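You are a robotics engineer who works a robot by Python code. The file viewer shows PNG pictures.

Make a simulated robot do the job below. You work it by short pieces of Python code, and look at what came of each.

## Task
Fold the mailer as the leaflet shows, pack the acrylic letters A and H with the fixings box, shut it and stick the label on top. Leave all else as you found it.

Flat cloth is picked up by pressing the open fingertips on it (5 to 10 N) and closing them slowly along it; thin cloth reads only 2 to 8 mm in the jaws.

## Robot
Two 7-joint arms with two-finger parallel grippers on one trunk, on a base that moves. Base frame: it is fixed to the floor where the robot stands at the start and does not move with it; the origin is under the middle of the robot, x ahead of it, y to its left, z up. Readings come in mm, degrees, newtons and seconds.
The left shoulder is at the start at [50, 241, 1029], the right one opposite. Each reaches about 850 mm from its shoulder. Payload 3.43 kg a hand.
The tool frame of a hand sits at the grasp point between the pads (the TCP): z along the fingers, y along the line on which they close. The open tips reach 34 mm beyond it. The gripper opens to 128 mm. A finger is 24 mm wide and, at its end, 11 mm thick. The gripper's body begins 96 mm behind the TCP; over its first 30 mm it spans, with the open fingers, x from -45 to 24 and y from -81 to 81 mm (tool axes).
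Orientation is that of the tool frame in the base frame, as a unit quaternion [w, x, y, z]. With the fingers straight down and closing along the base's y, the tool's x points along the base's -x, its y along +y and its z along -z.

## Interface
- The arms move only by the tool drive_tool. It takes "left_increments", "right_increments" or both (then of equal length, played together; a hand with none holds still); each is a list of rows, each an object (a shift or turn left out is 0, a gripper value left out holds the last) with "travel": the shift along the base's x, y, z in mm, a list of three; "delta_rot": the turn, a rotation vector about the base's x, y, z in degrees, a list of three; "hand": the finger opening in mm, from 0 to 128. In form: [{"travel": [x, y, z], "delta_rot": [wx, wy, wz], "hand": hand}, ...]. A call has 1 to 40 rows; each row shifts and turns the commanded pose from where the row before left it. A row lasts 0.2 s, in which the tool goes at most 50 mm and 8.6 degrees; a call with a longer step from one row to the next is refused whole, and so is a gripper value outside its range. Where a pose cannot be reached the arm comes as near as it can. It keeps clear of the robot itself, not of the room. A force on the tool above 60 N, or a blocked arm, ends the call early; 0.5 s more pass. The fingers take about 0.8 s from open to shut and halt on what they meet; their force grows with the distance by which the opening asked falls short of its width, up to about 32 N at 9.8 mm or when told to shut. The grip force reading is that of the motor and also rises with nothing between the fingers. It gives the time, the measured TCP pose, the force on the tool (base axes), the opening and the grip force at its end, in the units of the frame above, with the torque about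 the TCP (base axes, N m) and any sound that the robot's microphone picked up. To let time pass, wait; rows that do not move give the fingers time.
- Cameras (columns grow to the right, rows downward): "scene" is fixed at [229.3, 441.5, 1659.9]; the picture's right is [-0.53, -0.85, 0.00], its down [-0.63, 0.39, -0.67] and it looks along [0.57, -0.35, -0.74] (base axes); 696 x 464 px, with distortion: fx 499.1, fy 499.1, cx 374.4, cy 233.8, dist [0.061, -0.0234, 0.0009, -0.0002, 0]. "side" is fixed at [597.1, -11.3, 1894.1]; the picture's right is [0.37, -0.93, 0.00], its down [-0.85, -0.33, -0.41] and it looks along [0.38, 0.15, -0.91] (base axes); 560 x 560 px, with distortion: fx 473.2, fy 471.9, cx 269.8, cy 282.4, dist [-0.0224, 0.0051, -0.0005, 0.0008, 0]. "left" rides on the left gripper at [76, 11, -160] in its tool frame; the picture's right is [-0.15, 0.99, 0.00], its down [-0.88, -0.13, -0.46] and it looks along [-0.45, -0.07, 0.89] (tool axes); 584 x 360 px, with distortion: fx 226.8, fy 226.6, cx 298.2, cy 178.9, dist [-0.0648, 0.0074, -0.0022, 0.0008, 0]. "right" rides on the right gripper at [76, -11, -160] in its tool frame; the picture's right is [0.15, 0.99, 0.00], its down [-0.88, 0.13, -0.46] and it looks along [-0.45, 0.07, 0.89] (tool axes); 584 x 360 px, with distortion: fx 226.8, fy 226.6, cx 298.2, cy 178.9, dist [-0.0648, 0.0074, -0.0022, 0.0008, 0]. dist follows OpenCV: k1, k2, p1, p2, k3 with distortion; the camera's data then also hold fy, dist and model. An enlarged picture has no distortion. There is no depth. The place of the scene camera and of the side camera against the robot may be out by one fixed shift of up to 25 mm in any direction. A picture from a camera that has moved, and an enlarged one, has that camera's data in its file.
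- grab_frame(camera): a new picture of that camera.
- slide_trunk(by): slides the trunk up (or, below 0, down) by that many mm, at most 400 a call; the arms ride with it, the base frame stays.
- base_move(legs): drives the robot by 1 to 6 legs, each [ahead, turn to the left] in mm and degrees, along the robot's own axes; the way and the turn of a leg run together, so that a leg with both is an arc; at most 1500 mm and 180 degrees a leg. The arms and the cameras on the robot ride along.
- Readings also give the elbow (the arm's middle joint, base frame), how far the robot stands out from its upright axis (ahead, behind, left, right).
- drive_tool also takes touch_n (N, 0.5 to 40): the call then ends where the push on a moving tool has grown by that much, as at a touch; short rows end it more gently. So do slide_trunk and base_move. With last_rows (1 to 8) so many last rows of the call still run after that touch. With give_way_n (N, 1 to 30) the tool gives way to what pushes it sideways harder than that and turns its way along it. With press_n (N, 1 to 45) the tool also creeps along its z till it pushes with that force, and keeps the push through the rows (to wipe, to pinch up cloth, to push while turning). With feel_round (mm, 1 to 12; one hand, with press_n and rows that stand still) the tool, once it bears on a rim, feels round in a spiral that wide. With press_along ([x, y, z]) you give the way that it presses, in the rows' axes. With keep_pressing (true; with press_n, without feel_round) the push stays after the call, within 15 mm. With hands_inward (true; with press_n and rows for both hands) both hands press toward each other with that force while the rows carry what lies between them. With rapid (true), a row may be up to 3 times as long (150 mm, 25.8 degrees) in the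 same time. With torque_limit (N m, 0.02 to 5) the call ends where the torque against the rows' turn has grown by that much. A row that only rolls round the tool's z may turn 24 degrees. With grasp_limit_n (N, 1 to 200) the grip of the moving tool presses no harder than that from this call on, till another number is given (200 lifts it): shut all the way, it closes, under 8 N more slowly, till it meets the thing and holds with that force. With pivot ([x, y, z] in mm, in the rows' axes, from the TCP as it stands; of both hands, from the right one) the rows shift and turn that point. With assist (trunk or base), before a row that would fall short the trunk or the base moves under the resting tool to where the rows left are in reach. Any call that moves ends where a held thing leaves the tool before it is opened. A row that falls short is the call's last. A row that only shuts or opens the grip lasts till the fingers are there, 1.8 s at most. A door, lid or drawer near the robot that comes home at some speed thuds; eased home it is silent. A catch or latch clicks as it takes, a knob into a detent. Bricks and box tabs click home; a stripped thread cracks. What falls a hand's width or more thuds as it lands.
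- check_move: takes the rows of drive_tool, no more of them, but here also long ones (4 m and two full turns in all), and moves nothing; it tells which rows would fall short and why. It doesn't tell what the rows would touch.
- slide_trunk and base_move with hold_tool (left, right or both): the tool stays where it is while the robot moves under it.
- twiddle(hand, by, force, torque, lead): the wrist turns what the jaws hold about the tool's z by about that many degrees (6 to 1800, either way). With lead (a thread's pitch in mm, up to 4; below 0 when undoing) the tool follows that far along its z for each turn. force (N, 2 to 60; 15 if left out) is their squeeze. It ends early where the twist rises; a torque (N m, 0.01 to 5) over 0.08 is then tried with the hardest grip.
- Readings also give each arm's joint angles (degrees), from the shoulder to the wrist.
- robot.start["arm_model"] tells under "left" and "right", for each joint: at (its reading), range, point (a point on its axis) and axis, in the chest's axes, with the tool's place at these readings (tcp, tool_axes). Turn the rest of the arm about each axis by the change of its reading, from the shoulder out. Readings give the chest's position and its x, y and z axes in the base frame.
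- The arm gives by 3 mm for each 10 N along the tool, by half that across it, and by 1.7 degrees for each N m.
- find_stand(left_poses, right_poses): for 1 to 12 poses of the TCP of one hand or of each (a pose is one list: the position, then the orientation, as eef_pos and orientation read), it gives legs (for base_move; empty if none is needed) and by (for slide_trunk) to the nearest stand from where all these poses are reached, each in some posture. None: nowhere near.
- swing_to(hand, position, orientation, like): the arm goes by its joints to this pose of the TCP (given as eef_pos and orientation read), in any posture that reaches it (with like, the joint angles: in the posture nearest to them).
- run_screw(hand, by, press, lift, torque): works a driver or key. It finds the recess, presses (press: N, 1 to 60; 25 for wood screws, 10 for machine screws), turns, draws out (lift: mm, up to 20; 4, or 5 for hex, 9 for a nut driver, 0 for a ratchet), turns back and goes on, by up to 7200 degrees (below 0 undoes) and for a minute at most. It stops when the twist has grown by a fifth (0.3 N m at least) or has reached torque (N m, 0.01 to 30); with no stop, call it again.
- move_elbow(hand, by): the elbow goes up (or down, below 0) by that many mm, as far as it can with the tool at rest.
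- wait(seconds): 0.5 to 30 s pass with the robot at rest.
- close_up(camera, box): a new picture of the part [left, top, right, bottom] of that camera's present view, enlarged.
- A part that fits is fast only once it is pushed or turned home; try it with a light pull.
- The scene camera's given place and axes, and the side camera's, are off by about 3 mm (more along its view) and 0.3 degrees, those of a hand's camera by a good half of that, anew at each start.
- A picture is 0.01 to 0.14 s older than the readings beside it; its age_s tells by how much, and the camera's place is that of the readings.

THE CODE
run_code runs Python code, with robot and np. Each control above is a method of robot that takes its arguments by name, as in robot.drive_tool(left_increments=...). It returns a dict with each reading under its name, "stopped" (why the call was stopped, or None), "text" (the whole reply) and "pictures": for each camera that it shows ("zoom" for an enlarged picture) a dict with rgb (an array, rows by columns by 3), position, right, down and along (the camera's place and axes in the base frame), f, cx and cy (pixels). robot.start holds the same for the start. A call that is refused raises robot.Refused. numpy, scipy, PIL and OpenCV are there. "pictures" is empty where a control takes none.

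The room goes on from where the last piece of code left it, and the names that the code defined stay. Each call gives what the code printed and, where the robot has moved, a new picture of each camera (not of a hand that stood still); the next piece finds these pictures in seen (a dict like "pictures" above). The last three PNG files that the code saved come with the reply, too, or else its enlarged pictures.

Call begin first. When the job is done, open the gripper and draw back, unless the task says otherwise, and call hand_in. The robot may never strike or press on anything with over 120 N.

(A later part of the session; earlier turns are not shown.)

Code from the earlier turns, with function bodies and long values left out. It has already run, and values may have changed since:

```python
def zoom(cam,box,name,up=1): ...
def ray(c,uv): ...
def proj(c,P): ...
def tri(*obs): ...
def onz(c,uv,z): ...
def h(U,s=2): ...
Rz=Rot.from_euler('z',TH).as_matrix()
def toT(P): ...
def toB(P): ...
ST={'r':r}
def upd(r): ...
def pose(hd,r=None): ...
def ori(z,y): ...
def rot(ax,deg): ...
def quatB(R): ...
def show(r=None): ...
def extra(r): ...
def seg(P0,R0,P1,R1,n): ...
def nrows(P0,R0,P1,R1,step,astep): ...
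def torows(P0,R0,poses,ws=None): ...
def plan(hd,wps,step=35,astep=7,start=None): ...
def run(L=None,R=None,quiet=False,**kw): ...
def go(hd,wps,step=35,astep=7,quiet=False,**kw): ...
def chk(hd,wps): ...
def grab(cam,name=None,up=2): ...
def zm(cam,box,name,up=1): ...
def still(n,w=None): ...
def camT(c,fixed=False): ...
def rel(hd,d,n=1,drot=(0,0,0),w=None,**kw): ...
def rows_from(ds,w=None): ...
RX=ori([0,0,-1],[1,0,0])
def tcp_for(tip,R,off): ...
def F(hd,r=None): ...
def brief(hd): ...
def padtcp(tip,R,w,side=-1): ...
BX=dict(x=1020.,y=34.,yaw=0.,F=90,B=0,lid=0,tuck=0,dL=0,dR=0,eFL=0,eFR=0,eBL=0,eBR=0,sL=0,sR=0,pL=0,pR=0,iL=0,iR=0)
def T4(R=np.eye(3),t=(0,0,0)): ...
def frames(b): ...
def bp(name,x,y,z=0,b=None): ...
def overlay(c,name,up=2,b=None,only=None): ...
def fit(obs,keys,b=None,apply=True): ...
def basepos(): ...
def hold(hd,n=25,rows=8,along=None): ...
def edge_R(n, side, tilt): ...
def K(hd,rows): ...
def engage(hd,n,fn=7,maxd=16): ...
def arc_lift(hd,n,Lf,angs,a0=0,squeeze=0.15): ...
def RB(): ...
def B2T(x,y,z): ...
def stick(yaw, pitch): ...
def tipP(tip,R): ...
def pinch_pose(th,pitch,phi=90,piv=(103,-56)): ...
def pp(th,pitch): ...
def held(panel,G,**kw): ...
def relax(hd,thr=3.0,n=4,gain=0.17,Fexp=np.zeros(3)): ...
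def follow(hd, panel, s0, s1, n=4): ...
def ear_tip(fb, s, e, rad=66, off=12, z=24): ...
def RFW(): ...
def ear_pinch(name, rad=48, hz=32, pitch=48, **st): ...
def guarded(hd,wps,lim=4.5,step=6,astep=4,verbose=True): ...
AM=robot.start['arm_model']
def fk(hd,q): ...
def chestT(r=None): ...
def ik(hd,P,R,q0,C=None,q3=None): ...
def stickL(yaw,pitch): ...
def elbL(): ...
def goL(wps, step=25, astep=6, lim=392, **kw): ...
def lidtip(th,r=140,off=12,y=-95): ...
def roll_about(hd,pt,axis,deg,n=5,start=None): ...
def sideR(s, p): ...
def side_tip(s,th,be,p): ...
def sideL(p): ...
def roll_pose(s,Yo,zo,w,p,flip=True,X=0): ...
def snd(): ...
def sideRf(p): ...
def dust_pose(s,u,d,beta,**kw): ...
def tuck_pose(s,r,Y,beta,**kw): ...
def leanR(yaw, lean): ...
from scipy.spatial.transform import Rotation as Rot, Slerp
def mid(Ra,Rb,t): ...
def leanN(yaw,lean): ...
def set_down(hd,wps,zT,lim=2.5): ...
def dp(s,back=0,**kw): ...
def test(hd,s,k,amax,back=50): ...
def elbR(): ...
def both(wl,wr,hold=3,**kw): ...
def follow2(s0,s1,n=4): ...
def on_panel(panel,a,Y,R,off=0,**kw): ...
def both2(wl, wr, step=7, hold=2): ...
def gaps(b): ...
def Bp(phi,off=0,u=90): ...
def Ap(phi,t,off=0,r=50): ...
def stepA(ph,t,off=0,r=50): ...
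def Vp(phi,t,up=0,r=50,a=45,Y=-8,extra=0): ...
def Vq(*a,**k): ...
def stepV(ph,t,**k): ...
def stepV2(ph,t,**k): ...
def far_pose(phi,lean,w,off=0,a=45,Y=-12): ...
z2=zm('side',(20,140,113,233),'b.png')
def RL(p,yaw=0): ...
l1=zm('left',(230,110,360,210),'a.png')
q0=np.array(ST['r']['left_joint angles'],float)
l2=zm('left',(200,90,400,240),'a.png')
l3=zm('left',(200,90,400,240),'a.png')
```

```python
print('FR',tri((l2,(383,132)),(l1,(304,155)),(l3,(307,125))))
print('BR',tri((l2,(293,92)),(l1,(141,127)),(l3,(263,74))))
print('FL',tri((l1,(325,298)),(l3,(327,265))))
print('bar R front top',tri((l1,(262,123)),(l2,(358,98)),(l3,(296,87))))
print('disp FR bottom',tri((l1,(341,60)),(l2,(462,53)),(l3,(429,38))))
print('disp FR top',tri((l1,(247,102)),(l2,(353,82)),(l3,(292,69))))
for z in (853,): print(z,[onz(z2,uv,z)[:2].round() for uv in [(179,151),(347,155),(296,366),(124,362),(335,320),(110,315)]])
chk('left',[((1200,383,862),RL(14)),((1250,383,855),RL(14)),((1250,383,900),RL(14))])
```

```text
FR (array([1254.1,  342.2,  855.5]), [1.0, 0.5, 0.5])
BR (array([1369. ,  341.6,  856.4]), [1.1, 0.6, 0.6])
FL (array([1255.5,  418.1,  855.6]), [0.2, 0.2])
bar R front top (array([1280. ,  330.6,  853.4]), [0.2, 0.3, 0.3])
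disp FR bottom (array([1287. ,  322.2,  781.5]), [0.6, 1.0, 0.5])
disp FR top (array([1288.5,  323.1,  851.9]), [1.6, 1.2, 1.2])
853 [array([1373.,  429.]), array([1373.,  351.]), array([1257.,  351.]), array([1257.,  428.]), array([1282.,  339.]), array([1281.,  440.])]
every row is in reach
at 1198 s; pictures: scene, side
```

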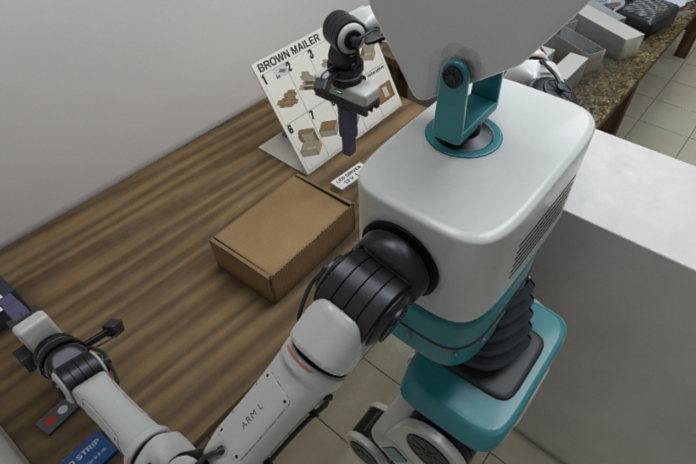

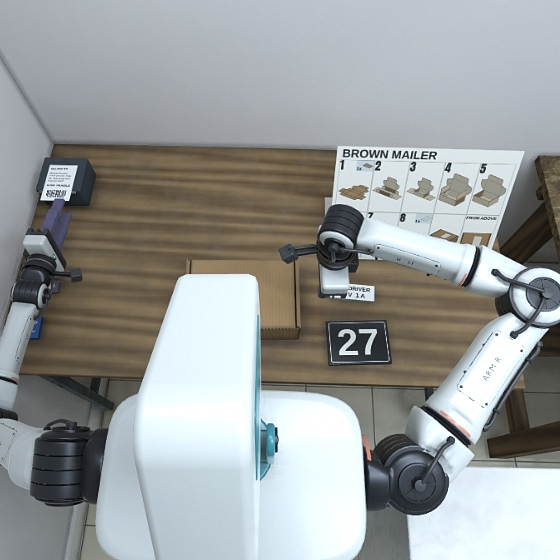

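```python
Rg=RL(10)
tip=np.array([1273,380,855.8])
ok=goL([(tipP(tip+[-45,0,4],Rg),Rg,24)],step=12,astep=4)
ok=ok and guarded('left',[(tipP(tip+[-22,0,0],Rg),Rg,24)],lim=3)
show()
l4=zm('left',(220,90,380,220),'a.png')
zm('side',(10,150,103,243),'b.png');
```

```text
ok elbow [ 684.  347. 1019.] [  25   58  -39   65 -132  -10  -72]
0 left [1217.3  377.4  861.4] F [ 0.  -0.8  0. ] T [-0.0, -0.01, -0.01] w 24.1 
t 1200.7 stopped: None
  left P [1217.3  377.4  861.4] z [ 0.99  0.01 -0.17] y [-0.17 -0.   -0.99] F [ 0.  -0.8  0. ] w 24.1 gf 0.0 elb [ 710.  338. 1016.] q [  32   55  -45   59 -134  -12  -70]
  right P [ 961.6 -301.2 1000. ] z [ 0. -0. -1.] y [1.   0.03 0.  ] F [-0.5 -0.6 -0.4] w 0.3 gf 24.2 elb [ 839. -577. 1245.] q [ 109   40 -100  112  -76   87  -22]
  >> left joints allow a turn about the tool's z of: [120.0, -260.0]
at 1201 s; pictures: scene, left, side, a.png, b.png
```

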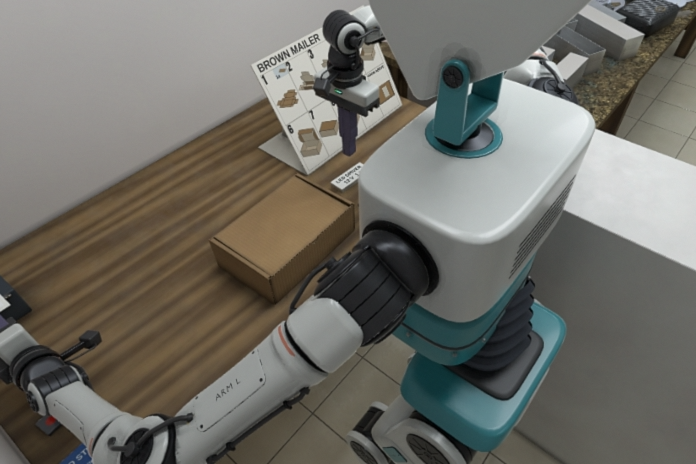

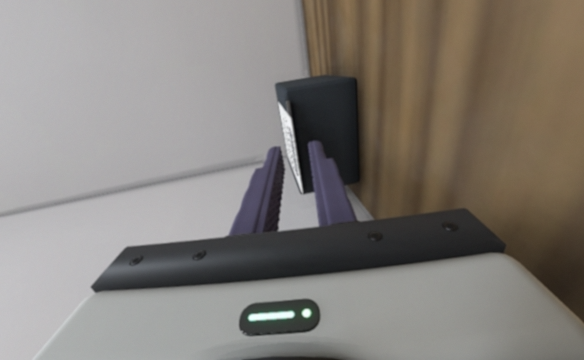

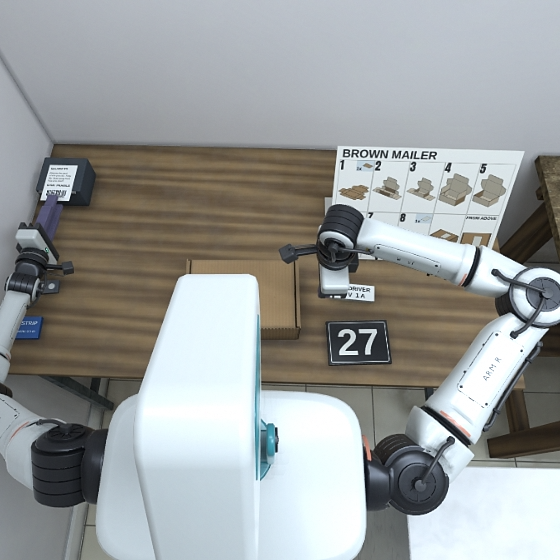

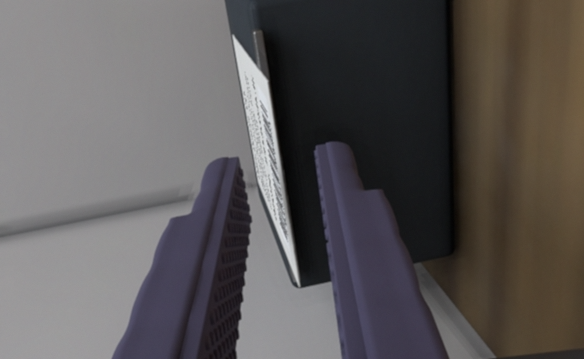

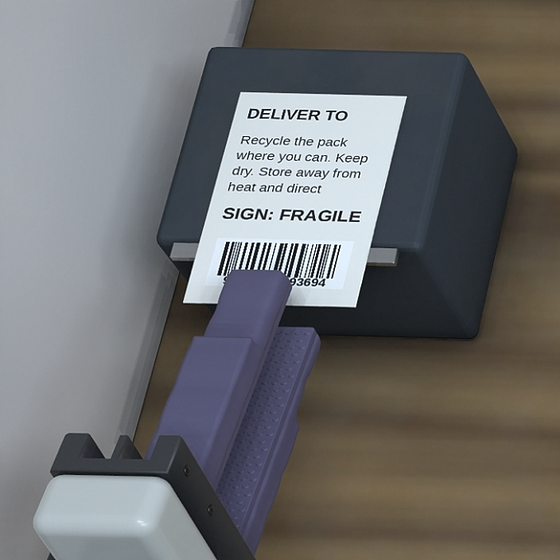

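```python
ok=guarded('left',[(tipP(tip+[-10,0,0],Rg),Rg,24),(tipP(tip,Rg),Rg,24)],lim=3)
if ok:
    for w in (16,10,5,0):
        run(L=still(3,w),quiet=True);brief('left')
    run(L=still(3,0),quiet=True)
show()
l5=zm('left',(220,90,380,220),'a.png')
zm('side',(10,150,103,243),'b.png');
```

```text
0 left [1230.9  378.5  862.4] F [-0.6  0.3 -0.1] T [0.01, -0.01, 0.0] w 24.1 
1 left [1238.4  381.9  861.9] F [0.2 0.  0.2] T [0.0, -0.02, 0.03] w 24.1 
left [1238.5  381.9  861.8] F [ 1.6 -0.6 -0.3] T [0.0, 0.03, -0.04] w 16.5 
left [1238.1  381.2  860.9] F [-0.8  0.3 -0.4] T [0.02, -0.01, -0.01] w 9.9 
left [1238.2  381.3  861. ] F [-0.6  0.4 -0.3] T [0.0, 0.0, -0.01] w 5.8 
left [1237.9  381.7  867.3] F [-0.3  0.7  6.2] T [0.02, -0.75, -0.02] w 0.0 
t 1208.6 stopped: None
  left P [1237.9  381.7  867.2] z [ 0.99 -0.01 -0.14] y [-0.14 -0.   -0.99] F [-0.   0.5  6.4] w 0.0 gf 30.7 elb [ 735.  325. 1021.] q [  40   52  -54   50 -138  -17  -63]
  right P [ 960.1 -301.   998.3] z [ 0. -0. -1.] y [1.   0.03 0.  ] F [-0.4 -0.1  0.1] w 0.3 gf 24.2 elb [ 839. -577. 1245.] q [ 109   40 -100  112  -76   87  -22]
  >> left joints allow a turn about the tool's z of: [120.0, -250.0]
at 1209 s; pictures: scene, left, side, a.png, b.png
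```

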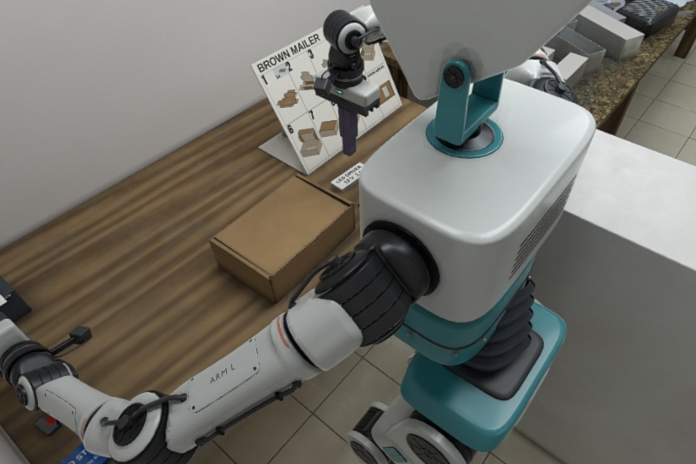

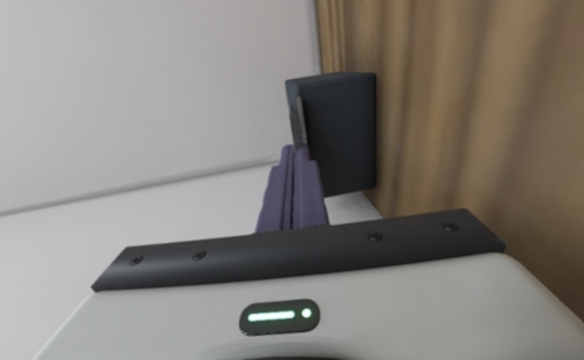

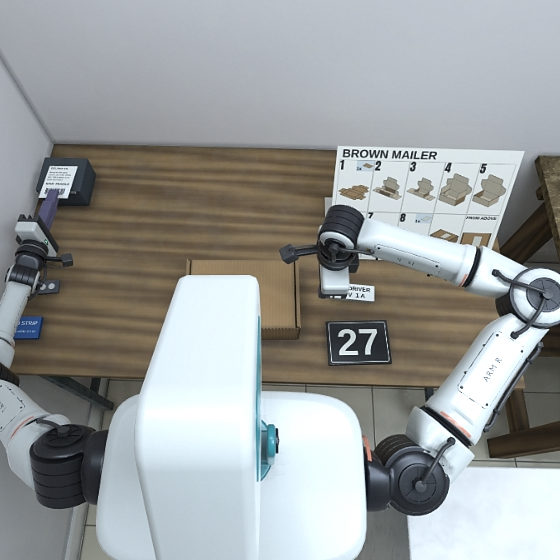

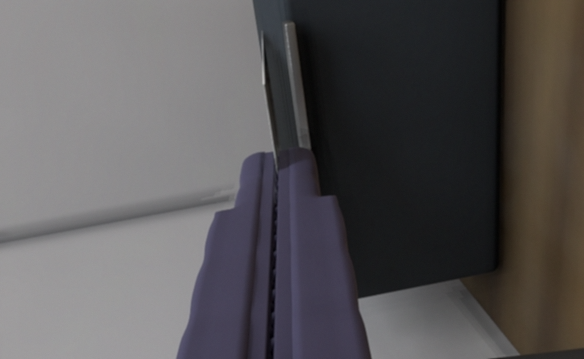

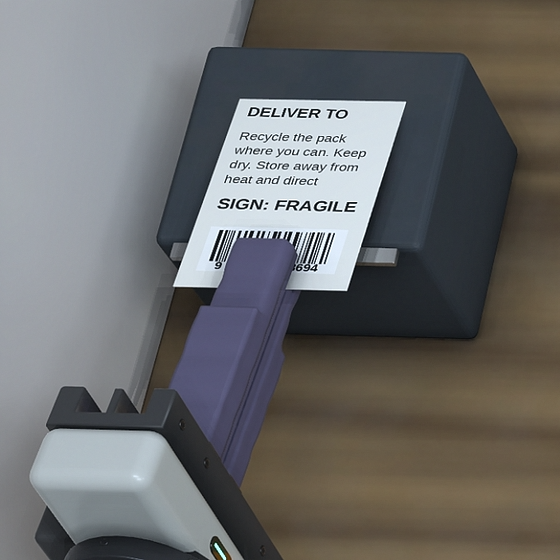

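```python
for i in range(6):
    rel('left',np.array([-1.5,0,5.]),2,quiet=True); run(L=still(2),quiet=True); brief('left'); snd()
    if np.linalg.norm(F('left'))>10: break
show()
l5=zm('left',(220,60,380,220),'a.png')
zm('side',(10,150,103,243),'b.png');
```

```text
left [1238.5  381.9  872.7] F [-0.  -0.3  3.9] T [0.04, -0.48, -0.02] w 0.0 
left [1235.7  382.4  873.2] F [-0.3 -0.5  2.6] T [0.02, -0.34, -0.04] w 0.0 
left [1234.   381.1  877.7] F [ 0.3 -0.   0.7] T [0.01, -0.05, -0.02] w 0.0 
left [1230.7  380.5  882.3] F [-0.4 -0.9  1. ] T [0.01, -0.05, 0.01] w 0.0 
left [1230.7  382.2  888. ] F [-0.7  0.1 -0.2] T [0.03, -0.01, 0.03] w 0.0 
left [1229.   381.5  890.7] F [-0.2  0.2  1.2] T [0.01, -0.03, 0.01] w 0.0 
t 1215.9 stopped: None
  left P [1229.   381.5  890.7] z [ 0.99 -0.01 -0.17] y [-0.17 -0.   -0.99] F [-0.2  0.2  1.2] w 0.0 gf 30.0 elb [ 715.  344. 1033.] q [  37   57  -49   60 -135  -10  -66]
  right P [ 961.5 -301.1  998.5] z [ 0. -0. -1.] y [1.   0.03 0.  ] F [-0.  -0.4  0.5] w 0.3 gf 24.1 elb [ 839. -577. 1245.] q [ 109   40 -100  112  -76   87  -22]
  >> left joints allow a turn about the tool's z of: [130.0, -260.0]
at 1216 s; pictures: scene, left, side, a.png, b.png
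```

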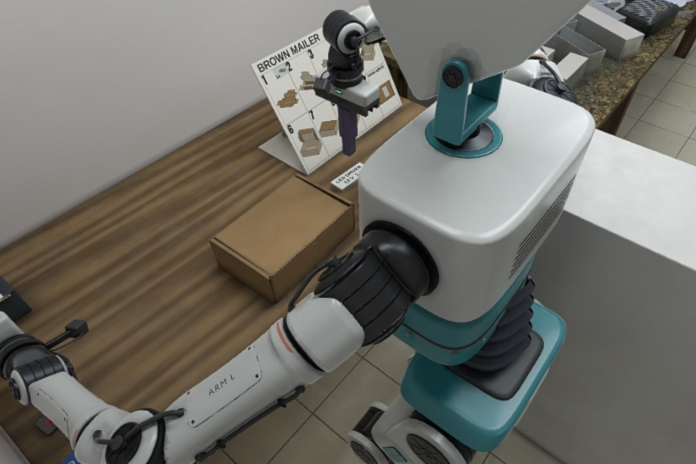

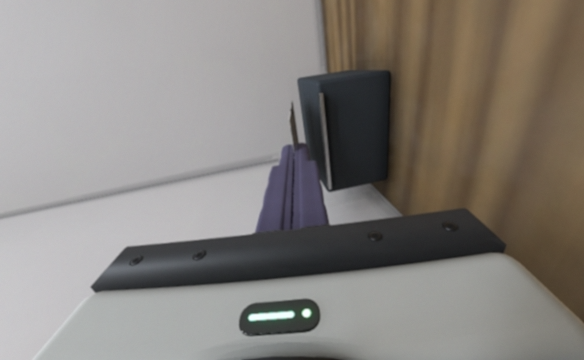

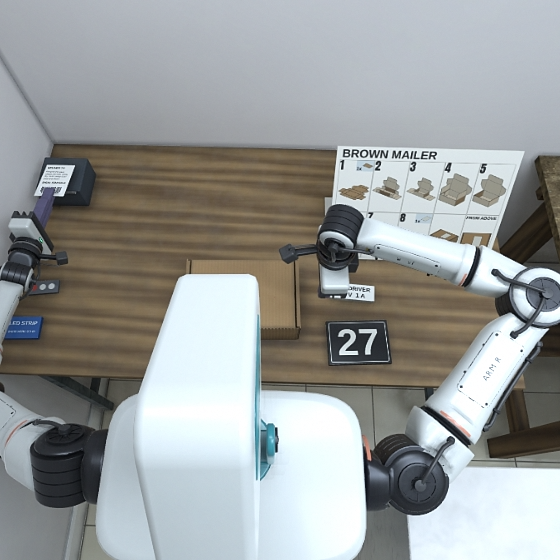

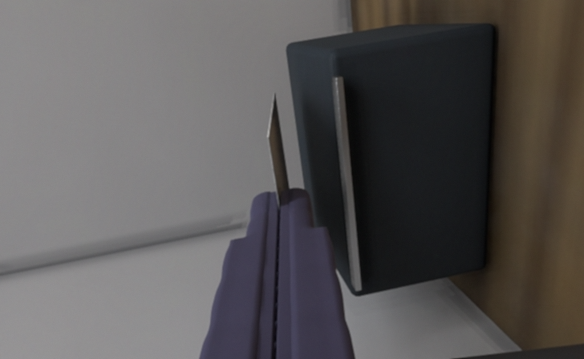

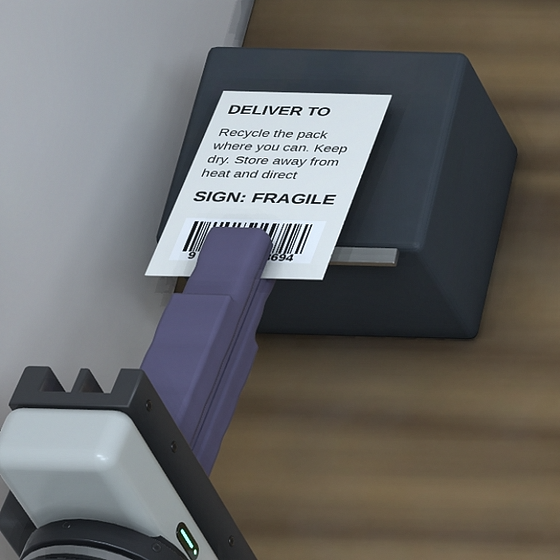

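```python
ok=goL([((1215,330,950),Rg),((1215,200,970),Rg)],step=20)
show()
C0=chestT();print(C0)
q0=np.array(ST['r']['left_joint angles'],float);qr=np.array(ST['r']['right_joint angles'],float)
Rp=RL(9,BX['yaw']);tipL=B2T(58-97*np.cos(np.radians(9)),-19,0);tipL[2]=885
RR=RB()@rot('y',-20)@RX
for du in (-100,-150,-200):
  for dz in (0,-60,-120):
    C=C0.copy();C[0,3]+=du;C[2,3]+=dz
    s=''
    for q3 in (-100,-60,-30):
        q,e,pts=ik('left',tipP(tipL,Rp),Rp,q0,C,q3=q3)
        s+=f' {q.round().astype(int)} e{e:.0f} elb{pts[3].round().astype(int)}'
    q,e,pts=ik('right',tipP(B2T(60,-19,90),RR),RR,qr,C)
    print(du,dz,s,'| R',q.round().astype(int),round(e))
```

```text
ok elbow [702. 219. 906.] [  18   24   -2   99 -164   35  -80]
t 1219.4 stopped: None
  left P [1213.9  199.9  972.9] z [ 0.98  0.01 -0.18] y [-0.18 -0.   -0.98] F [-0.8 -0.2  0. ] w 0.0 gf 30.2 elb [702. 219. 906.] q [  18   24   -2   99 -164   35  -80]
  right P [ 961.4 -301.   998.6] z [ 0. -0. -1.] y [1.   0.03 0.  ] F [-0.5 -0.5 -0.4] w 0.3 gf 24.9 elb [ 839. -577. 1245.] q [ 109   40 -100  112  -76   87  -22]
  >> left joints allow a turn about the tool's z of: [90.0, -130.0]
[[   1.    -0.    -0.   550.3]
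 [   0.     1.     0.  -149.8]
 [   0.    -0.     1.  1170. ]
 [   0.     0.     0.     1. ]]
-100 0  [ -24  -23  -25  101 -125  -18 -172] e50 elb[403 -38 904] [ -24  -23  -25  101 -125  -18 -172] e50 elb[403 -38 904] [ -24  -23  -25  101 -125  -18 -172] e50 elb[403 -38 904] | R [  95    3 -108   67  -97   67  -24] 0
-100 -60  [ -28  -23  -20  116 -164    4 -134] e88 elb[383 -36 852] [ -28  -23  -20  116 -164    4 -134] e88 elb[383 -36 852] [ -28  -23  -20  116 -164    4 -134] e88 elb[384 -36 852] | R [ 101    4 -105   67  -92   72  -27] 0
-100 -120  [ -28  -23  -21  124 -164   11 -135] e109 elb[383 -37 792] [ -28  -23  -21  124 -164   11 -134] e109 elb[384 -37 792] [ -28  -23  -21  124 -164   11 -134] e109 elb[384 -37 791] | R [ 106    4 -102   65  -88   77  -30] 0
-150 0  [ -12  -23  -22   91 -121  -19 -172] e57 elb[408 -36 890] [ -12  -23  -21   92 -121  -19 -172] e57 elb[408 -36 890] [ -12  -23  -21   92 -121  -19 -172] e57 elb[408 -36 890] | R [  93   -4 -108   46  -92   66  -38] 0
-150 -60  [ -16  -23  -14  109 -164    8 -131] e94 elb[392 -34 832] [ -16  -23  -14  109 -164    8 -131] e94 elb[392 -34 832] [ -15  -23  -14  109 -164    8 -131] e94 elb[393 -34 832] | R [  98   -3 -105   47  -89   71  -40] 0
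-150 -120  [ -14  -23  -14  117 -164   16 -130] e114 elb[401 -34 770] [ -14  -23  -14  117 -164   17 -130] e114 elb[401 -34 770] [ -14  -23  -14  117 -164   17 -130] e114 elb[402 -34 770] | R [ 103   -4 -103   45  -86   76  -43] 0
-200 0  [  -4  -23   -9   91 -164    2 -129] e78 elb[398 -32 885] [  -4  -23   -9   91 -164    2 -129] e78 elb[398 -32 885] [  -4  -23   -9   91 -164    2 -129] e78 elb[398 -32 885] | R [  87  -20 -111    7  -80   66  -62] 8
-200 -60  [  -4  -23  -10  100 -164   10 -128] e96 elb[399 -33 825] [  -4  -23   -9  100 -164   10 -128] e96 elb[400 -32 825] [  -4  -23   -9  100 -164   10 -128] e96 elb[400 -32 825] | R [  93  -20 -108    7  -80   71  -63] 7
-200 -120  [  -2  -23   -9  107 -164   19 -127] e115 elb[412 -32 766] [  -1  -23   -9  107 -164   19 -127] e115 elb[412 -32 766] [  -1  -23   -9  107 -164   19 -127] e115 elb[412 -32 766] | R [  98  -20 -103    7  -82   77  -64] 10
at 1219 s; pictures: scene, left, side
```

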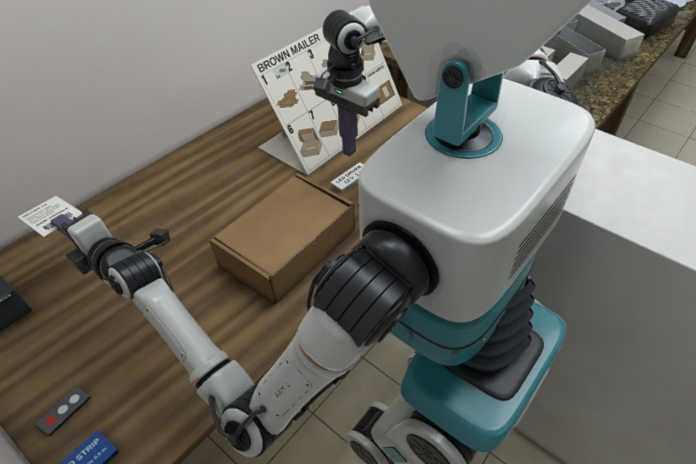

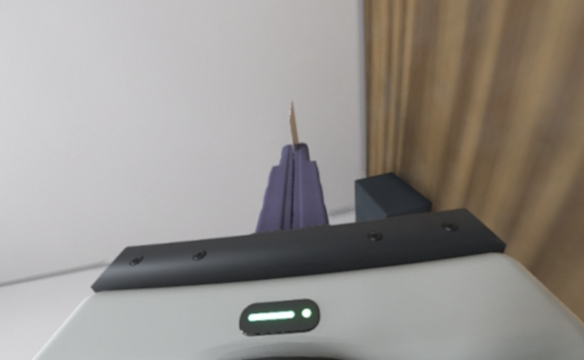

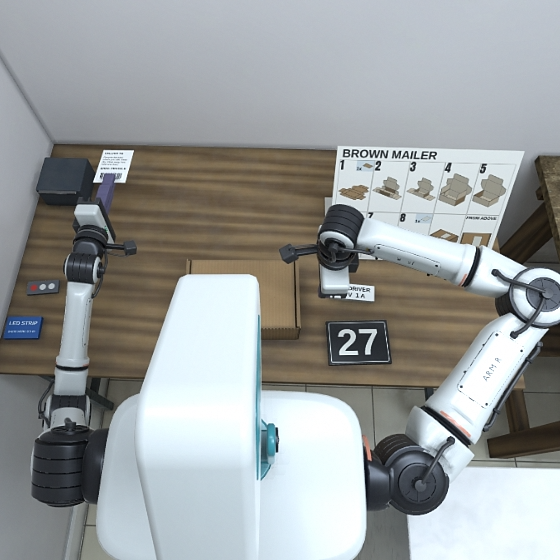

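```python
rg=np.array(AM['left']['range']);print(rg.T)
rng=np.random.default_rng(0)
def sols(hd,P,R,C,n=40):
    rg=np.array(AM[hd]['range']);out=[]
    for i in range(n):
        s=rng.uniform(rg[:,0]*.8,rg[:,1]*.8)
        q,e,pts=ik(hd,P,R,s,C)
        if e<1: out.append((min((q-rg[:,0]).min(),(rg[:,1]-q).min()),q,pts[3]))
    return sorted(out,key=lambda t:-t[0])
for du,dz in [(-100,0),(-150,0),(-150,-80)]:
    C=C0.copy();C[0,3]+=du;C[2,3]+=dz
    print(du,dz)
    for m,q,e in sols('left',tipP(tipL,Rp),Rp,C)[:8]: print('  ',round(m),q.round().astype(int),e.round())
```

```text
[[ -66.  -23. -147.    2. -164. -115. -172.]
 [ 170.  147.  147.  144.  164.  115.  172.]]
-100 0
   34 [ 19  11 -70 107 125  78 -15] [606. 134. 882.]
   33 [ 25  13 -76 107 128  82 -11] [631. 143. 894.]
   26 [  3   3 -54 107 115  61 -25] [527.  90. 861.]
   26 [  3   3 -54 107 114  61 -25] [526.  90. 861.]
   19 [ 43  15 -94 107 141  96   2] [707. 151. 947.]
   16 [ -8  -7 -43 107 -72 -48 149] [472.  41. 865.]
   16 [  5   4 -56 107 -64 -63 156] [535.  96. 862.]
   15 [ -9  -8 -42 107 107  46 -32] [467.  36. 866.]
-150 0
   32 [ 29  12 -72 100 132  77 -10] [603. 136. 904.]
   30 [ 19   7 -62 100 126  69 -17] [561. 115. 881.]
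   24 [ 40  14 -84 100 140  85  -2] [646. 148. 936.]
   21 [  6  -2 -47 100 117  54 -27] [496.  66. 864.]
   21 [  6  -2 -46 100 117  54 -27] [495.  65. 864.]
   20 [ 44  14 -89 100 144  87   2] [663. 149. 952.]
   15 [  84   -1 -132  100    4 -100 -137] [ 755.   72. 1123.]
   15 [ 12   3 -53 100 -59 -61 157] [525.  91. 869.]
-150 -80
   25 [ 19   2 -54 110 -49 -72 146] [562.  89. 801.]
   24 [ 18   1 -53 110 130  70 -35] [555.  83. 798.]
   23 [ 17   0 -52 110 -51 -69 144] [550.  79. 797.]
   22 [ 15  -1 -50 110 128  67 -38] [541.  71. 794.]
   17 [  9  -6 -45 110 -55 -61 137] [512.  45. 790.]
   14 [  7  -9 -43 110 124  58 -46] [499.  31. 790.]
   13 [  6 -10 -42 110 -56 -56 133] [493.  25. 790.]
   13 [  5 -10 -42 110 -56 -56 133] [492.  23. 790.]
at 1219 s; pictures: none, as the robot has not moved
```

```python
upd(robot.base_move(legs=[[-140,0]]));basepos()
def poseq(hd,q):
    M,pts=fk(hd,np.array(q,float));T=chestT()@M;return T[:3,3],T[:3,:3]
q=np.array(ST['r']['left_joint angles'],float);print(q,poseq('left',q)[0],pose('left')[0])
qa=q.copy();qa[5]=10;qa[4]=-158
Pa,Ra=poseq('left',qa);print(Pa,Ra[:,2])
ok=goL([(Pa,Ra)],step=25,astep=5)
show()
```

```text
robot [ 411.6 -152.3] 0.5 chest z 1168.7
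[  17.7   24.2   -2.5   98.6 -164.4   35.   -80.1] [1072.7  197.4  973.7] [1072.4  198.8  973.8]
[1067.6  175.8 1073.7] [ 1.  -0.1  0.3]
ok elbow [563. 200. 899.] [  18   21    0   99 -145   12  -96]
t 1222.6 stopped: None
  left P [1070.   178.3 1071.9] z [ 0.96 -0.08  0.25] y [ 0.24 -0.12 -0.96] F [-0.3 -0.2 -0.6] w 0.0 gf 29.6 elb [563. 200. 899.] q [  18   21    0   99 -145   12  -96]
  right P [ 819.9 -302.1  998.7] z [ 0. -0. -1.] y [1.   0.03 0.  ] F [-0.1  0.1 -0.7] w 0.3 gf 24.2 elb [ 698. -575. 1246.] q [ 109   40 -100  112  -76   87  -22]
  >> left joints allow a turn about the tool's z of: [100.0, -170.0]
at 1223 s; pictures: scene, right, left, side
```

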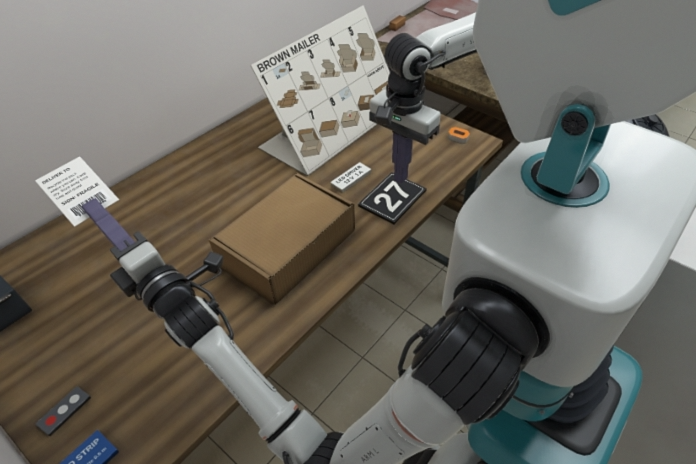

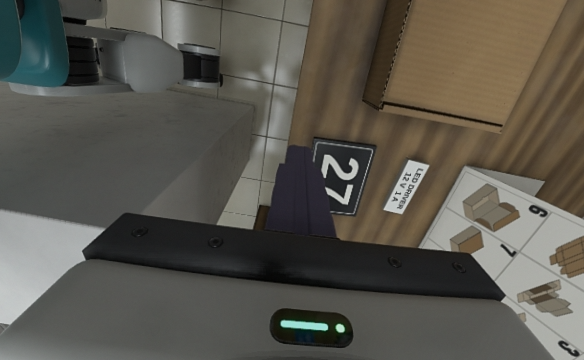

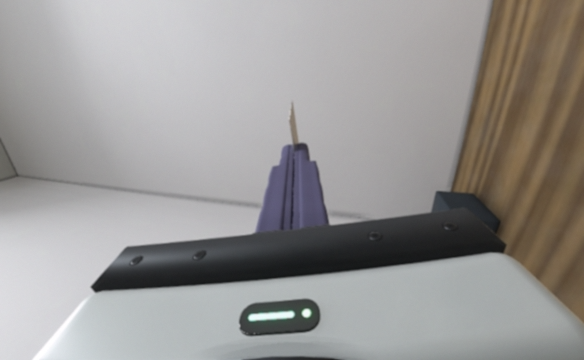

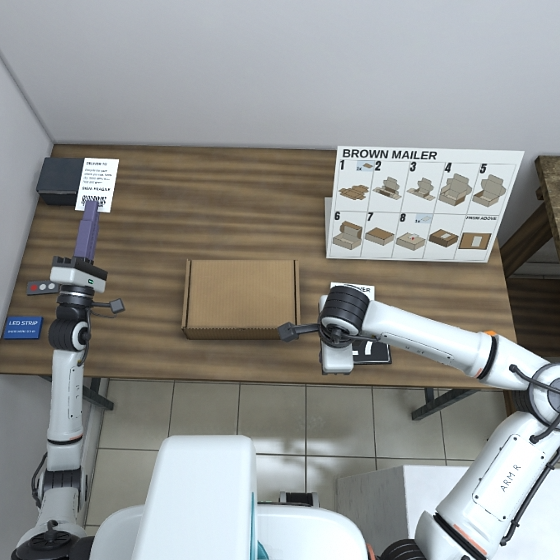

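```python
q=np.array(ST['r']['left_joint angles'],float)
qb=q.copy();qb[4]=135;qb[5]=14;qb[6]=-15
Pb,Rb=poseq('left',qb);print(Pb,Rb[:,2],Rb[:,1])
def swing(hd,P,R,like):
    qq=Rot.from_matrix(Rz@R).as_quat()
    return upd(robot.swing_to(hand=hd,position=toB(P).tolist(),orientation=[qq[3],qq[0],qq[1],qq[2]],like=list(map(float,like))))
r=swing('left',Pb,Rb,qb);show()
sb=zm('side',(170,230,320,380),'a.png')
sc=zm('scene',(195,165,375,310),'b.png')
```

```text
[1059.5  240.2 1092.3] [0.9 0.2 0.3] [ 0.4 -0.2 -0.9]
Traceback (most recent call last):
  File "code169", line 7, in <module>
    r=swing('left',Pb,Rb,qb);show()
  File "code169", line 6, in swing
    return upd(robot.swing_to(hand=hd,position=toB(P).tolist(),orientation=[qq[3],qq[0],qq[1],qq[2]],like=list(map(float,like))))
               ~~~~~~~~~~~~~~^^^^^^^^^^^^^^^^^^^^^^^^^^^^^^^^^^^^^^^^^^^^^^^^^^^^^^^^^^^^^^^^^^^^^^^^^^^^^^^^^^^^^^^^^^^^^^^^^^^
Refused: it found no way there; nothing moved
at 1223 s; pictures: scene, side
```

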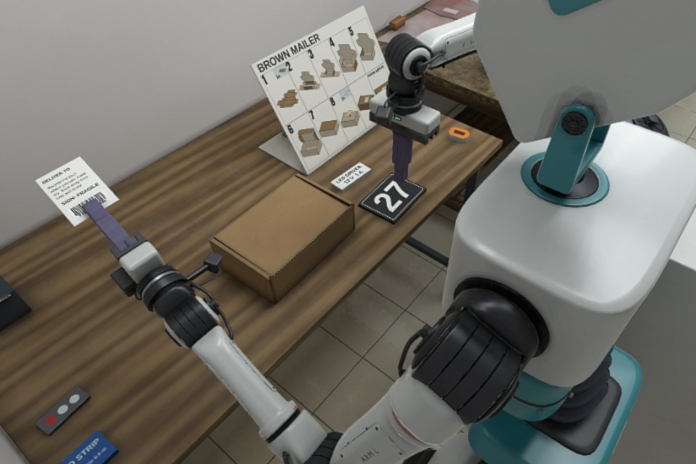

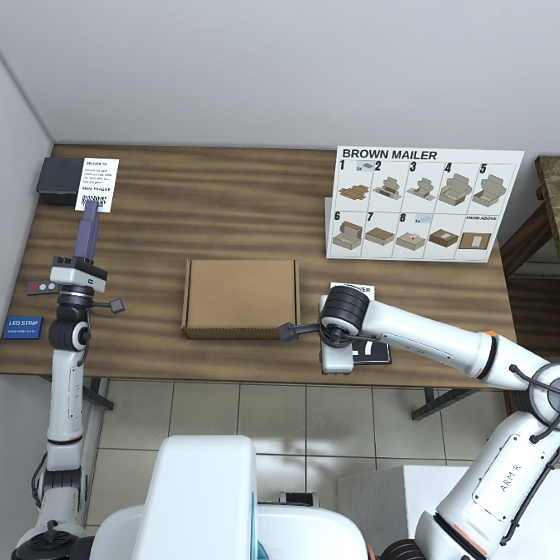

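```python
for q5,q7 in [(-70,-78),(0,-60),(70,-40),(135,-15)]:
    qb=q.copy();qb[4]=q5;qb[5]=14;qb[6]=q7
    Pb,Rb=poseq('left',qb);print(Pb,Rb[:,2])
    try: r=swing('left',Pb,Rb,qb)
    except robot.Refused as e: print('refused',e);break
    print(np.round(r['left_joint angles']),elbL().round(),r['stopped'])
    if r['stopped'] or abs(r['left_joint angles'][4]-q5)>45: break
show()
sb=zm('side',(170,230,320,380),'a.png')
sc=zm('scene',(195,165,375,310),'b.png')
```

```text
[1046.1  131.1 1110.6] [ 0.9 -0.3  0.4]
refused it found no way there; nothing moved
t 1222.6 stopped: None
  left P [1070.   178.3 1071.9] z [ 0.96 -0.08  0.25] y [ 0.24 -0.12 -0.96] F [-0.3 -0.2 -0.6] w 0.0 gf 29.6 elb [563. 200. 899.] q [  18   21    0   99 -145   12  -96]
  right P [ 819.9 -302.1  998.7] z [ 0. -0. -1.] y [1.   0.03 0.  ] F [-0.1  0.1 -0.7] w 0.3 gf 24.2 elb [ 698. -575. 1246.] q [ 109   40 -100  112  -76   87  -22]
  >> left joints allow a turn about the tool's z of: [100.0, -170.0]
at 1223 s; pictures: scene, side, a.png, b.png
```

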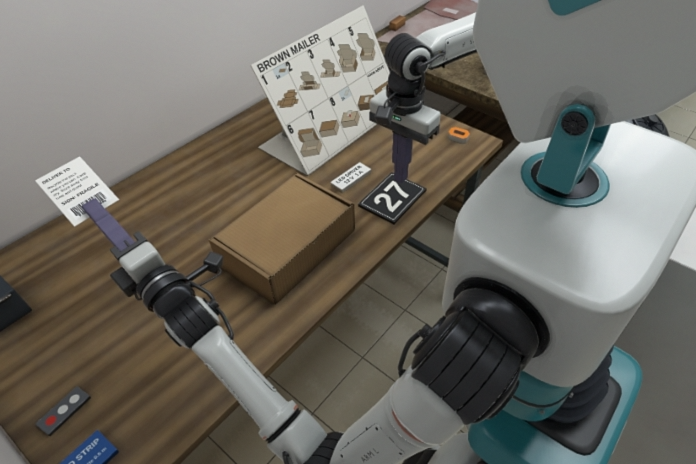

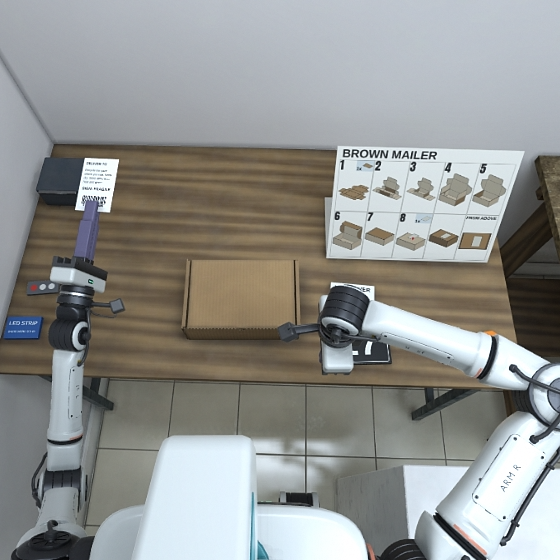

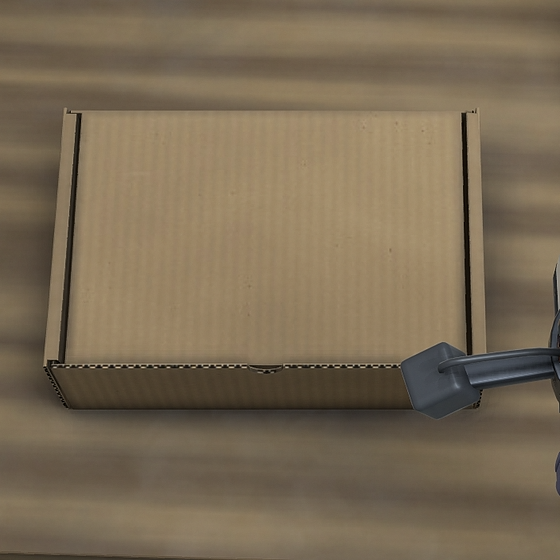

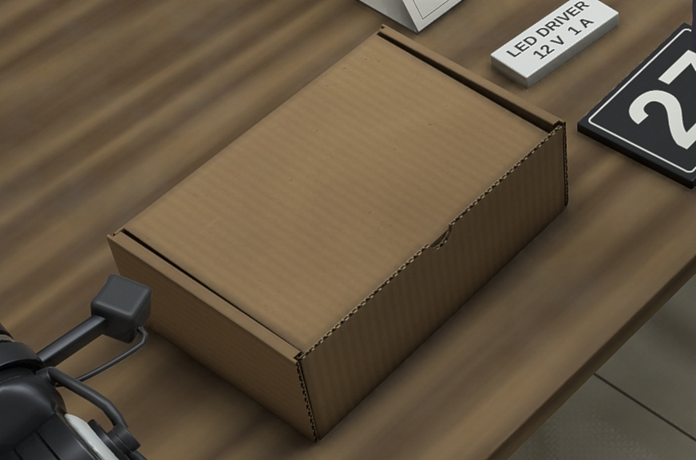

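```python
qs=np.array(ST['r']['left_joint angles'],float)
for k in range(16):
    q=np.array(ST['r']['left_joint angles'],float)
    if q[4]>125: break
    qt=q.copy();qt[:4]=qs[:4];qt[4]=min(q[4]+30,135);qt[5]=24;qt[6]=q[6]+np.clip(-15-q[6],-10,10)
    wps=[poseq('left',q+(qt-q)*s) for s in (0.25,.5,.75,1)]
    go('left',wps,step=25,astep=7,quiet=True)
    print(np.round(ST['r']['left_joint angles']).astype(int),elbL().round(),pose('left')[0].round(),ST['r']['stopped'])
    if ST['r']['stopped'] or elbL()[1]>380 or ST['r']['left_joint angles'][4]<q[4]+3: break
show()
```

```text
[  18   25   -4   99 -116   20  -81] [562. 223. 904.] [1062.  121. 1044.] None
[ 18  20   1  98 -87  25 -71] [563. 198. 898.] [1045.   98. 1082.] None
[ 18  14   6  98 -69  30 -54] [567. 171. 889.] [1025.   93. 1121.] None
[ 18  14   6  99 -56  29 -33] [567. 169. 891.] [1013.  106. 1149.] None
[ 18  13   6  98 -43  28 -11] [568. 163. 889.] [1007.  116. 1163.] None
[ 18  14   7  98 -34  27   1] [572. 166. 892.] [1001.  136. 1177.] None
[ 18  14   7  99 -27  26  10] [569. 171. 889.] [ 997.  147. 1184.] None
[ 18  13   7  98 -20  25  18] [573. 163. 888.] [ 999.  160. 1189.] None
[ 18  13   7  99 -14  24  26] [568. 165. 889.] [ 994.  170. 1190.] None
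[18 14  6 99 -7 23 35] [572. 168. 889.] [ 994.  177. 1195.] None
[18 14  7 98  0 23 43] [567. 167. 889.] [ 995.  195. 1191.] None
[18 13  7 98  7 22 51] [570. 163. 889.] [ 998.  202. 1191.] None
[18 13  7 99 14 20 59] [574. 166. 889.] [ 997.  216. 1191.] None
[18 12  8 98 18 20 69] [570. 160. 888.] [ 999.  226. 1187.] None
[18 13  7 98 24 20 77] [572. 165. 893.] [1003.  232. 1183.] None
[18 12  8 99 31 18 84] [574. 158. 889.] [1004.  241. 1181.] None
t 1245.7 stopped: None
  left P [1003.8  241.4 1180.9] z [0.68 0.19 0.7 ] y [ 0.73 -0.16 -0.67] F [ 0.   0.1 -0.4] w 0.0 gf 29.8 elb [574. 158. 889.] q [18 12  8 99 31 18 84]
  right P [ 820.  -302.2  998.6] z [ 0. -0. -1.] y [1.   0.03 0.  ] F [ 0.2  0.2 -0.2] w 0.3 gf 24.4 elb [ 698. -575. 1246.] q [ 109   40 -100  112  -76   87  -22]
  >> left joints allow a turn about the tool's z of: [270.0, -120.0]
at 1246 s; pictures: scene, left, side
```

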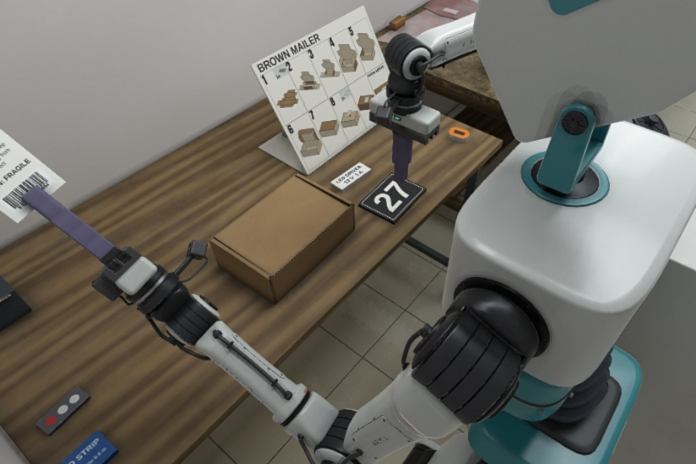

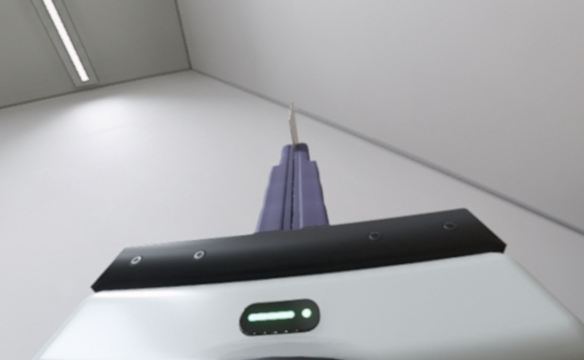

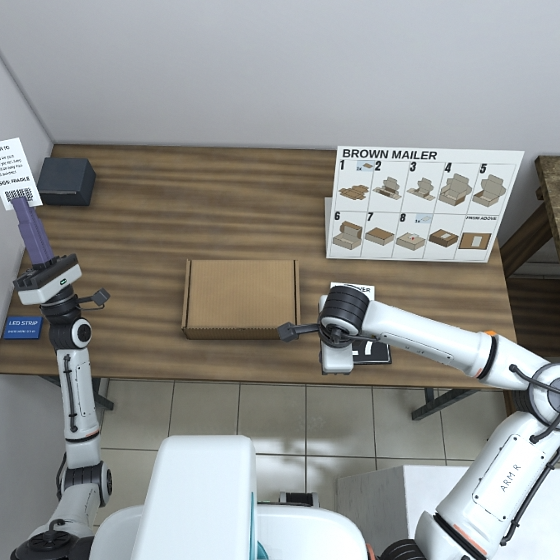

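```python
go('right',[((1040,-310,1000),RR)],quiet=True)
Rp=RL(9,BX['yaw'])
W=[((990,120,1150),RL(-35,10)),((950,-40,1060),RL(-15,5)),((925,-141,990),RL(0,1.7)),((925,-141,950),Rp)]
chk('left',W)
for w in W:
    if not goL([w],step=25,astep=5): break
show()
```

```text
every row is in reach
ok elbow [537.  68. 870.] [ 11  -4   1 111  61   6  21]
short by [ 0.5 -3.7  5.2]
  >> left joints allow a turn about the tool's z of: [200.0, 0.0]
t 1253.9 stopped: None
  left P [ 950.5  -43.7 1065.2] z [0.96 0.08 0.26] y [ 0.26  0.02 -0.97] F [-0.2  0.2  0.3] w 0.0 gf 30.3 elb [504.  87. 862.] q [  5   1 -32 118 111  39 -33]
  right P [1040.4 -311.5 1002.5] z [ 0.34  0.01 -0.94] y [0.94 0.03 0.34] F [ 0.6 -0.5 -0.7] w 0.3 gf 23.8 elb [ 736. -519. 1227.] q [ 103   28 -101   75  -92   74  -43]
  >> left joints allow a turn about the tool's z of: [200.0, 0.0]
at 1254 s; pictures: scene, right, left, side
```

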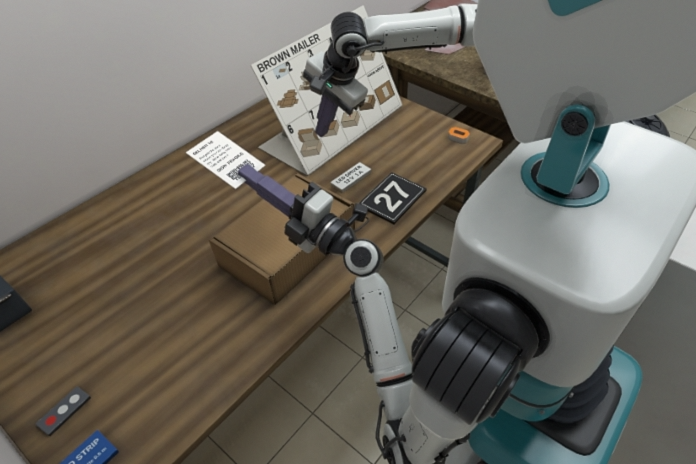

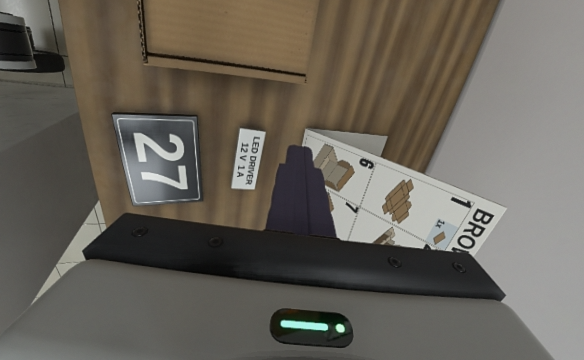

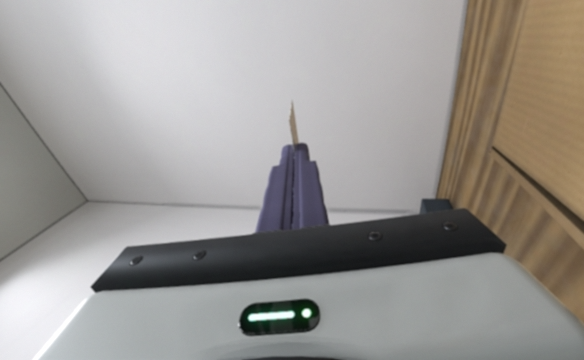

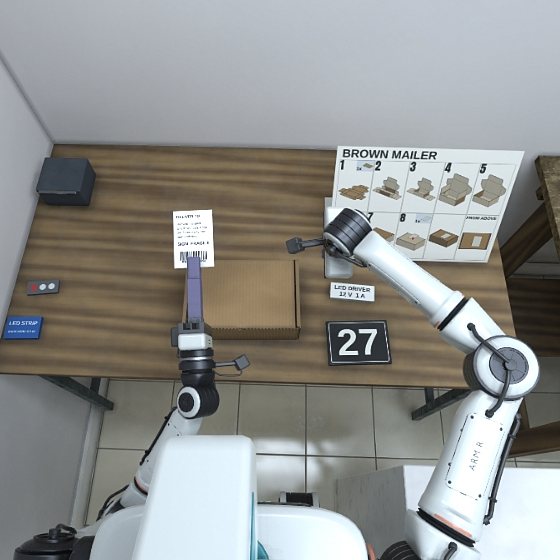

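```python
r=upd(robot.move_elbow(hand='left',by=50));print(r['stopped'],elbL().round(),np.round(r['left_joint angles']))
W=[((925,-141,990),RL(0,1.7)),((925,-141,925),Rp)]
chk('left',W)
for w in W:
    if not goL([w],step=20,astep=4): break
show()
sb=zm('side',(170,220,320,370),'a.png')
sc=zm('scene',(195,150,375,295),'b.png')
```

```text
None [598. 196. 914.] [ 27.  23. -57. 118. 119.  68. -16.]
every row is in reach
ok elbow [590. 118. 888.] [ 23   8 -63 112 123  75 -24]
ok elbow [572. 117. 880.] [ 21   8 -62 108 129  74 -23]
t 1258.5 stopped: None
  left P [ 925.3 -142.1  925.2] z [ 0.99  0.03 -0.16] y [-0.16 -0.01 -0.99] F [0.5 0.5 0. ] w 0.0 gf 29.6 elb [572. 117. 880.] q [ 21   8 -62 108 129  74 -23]
  right P [1040.5 -311.6 1002.5] z [ 0.34  0.01 -0.94] y [0.94 0.03 0.34] F [ 0.5  0.1 -0.2] w 0.3 gf 24.2 elb [ 740. -519. 1226.] q [ 103   28 -101   76  -92   74  -43]
  >> left joints allow a turn about the tool's z of: [190.0, -50.0]
at 1259 s; pictures: scene, left, side, a.png, b.png
```

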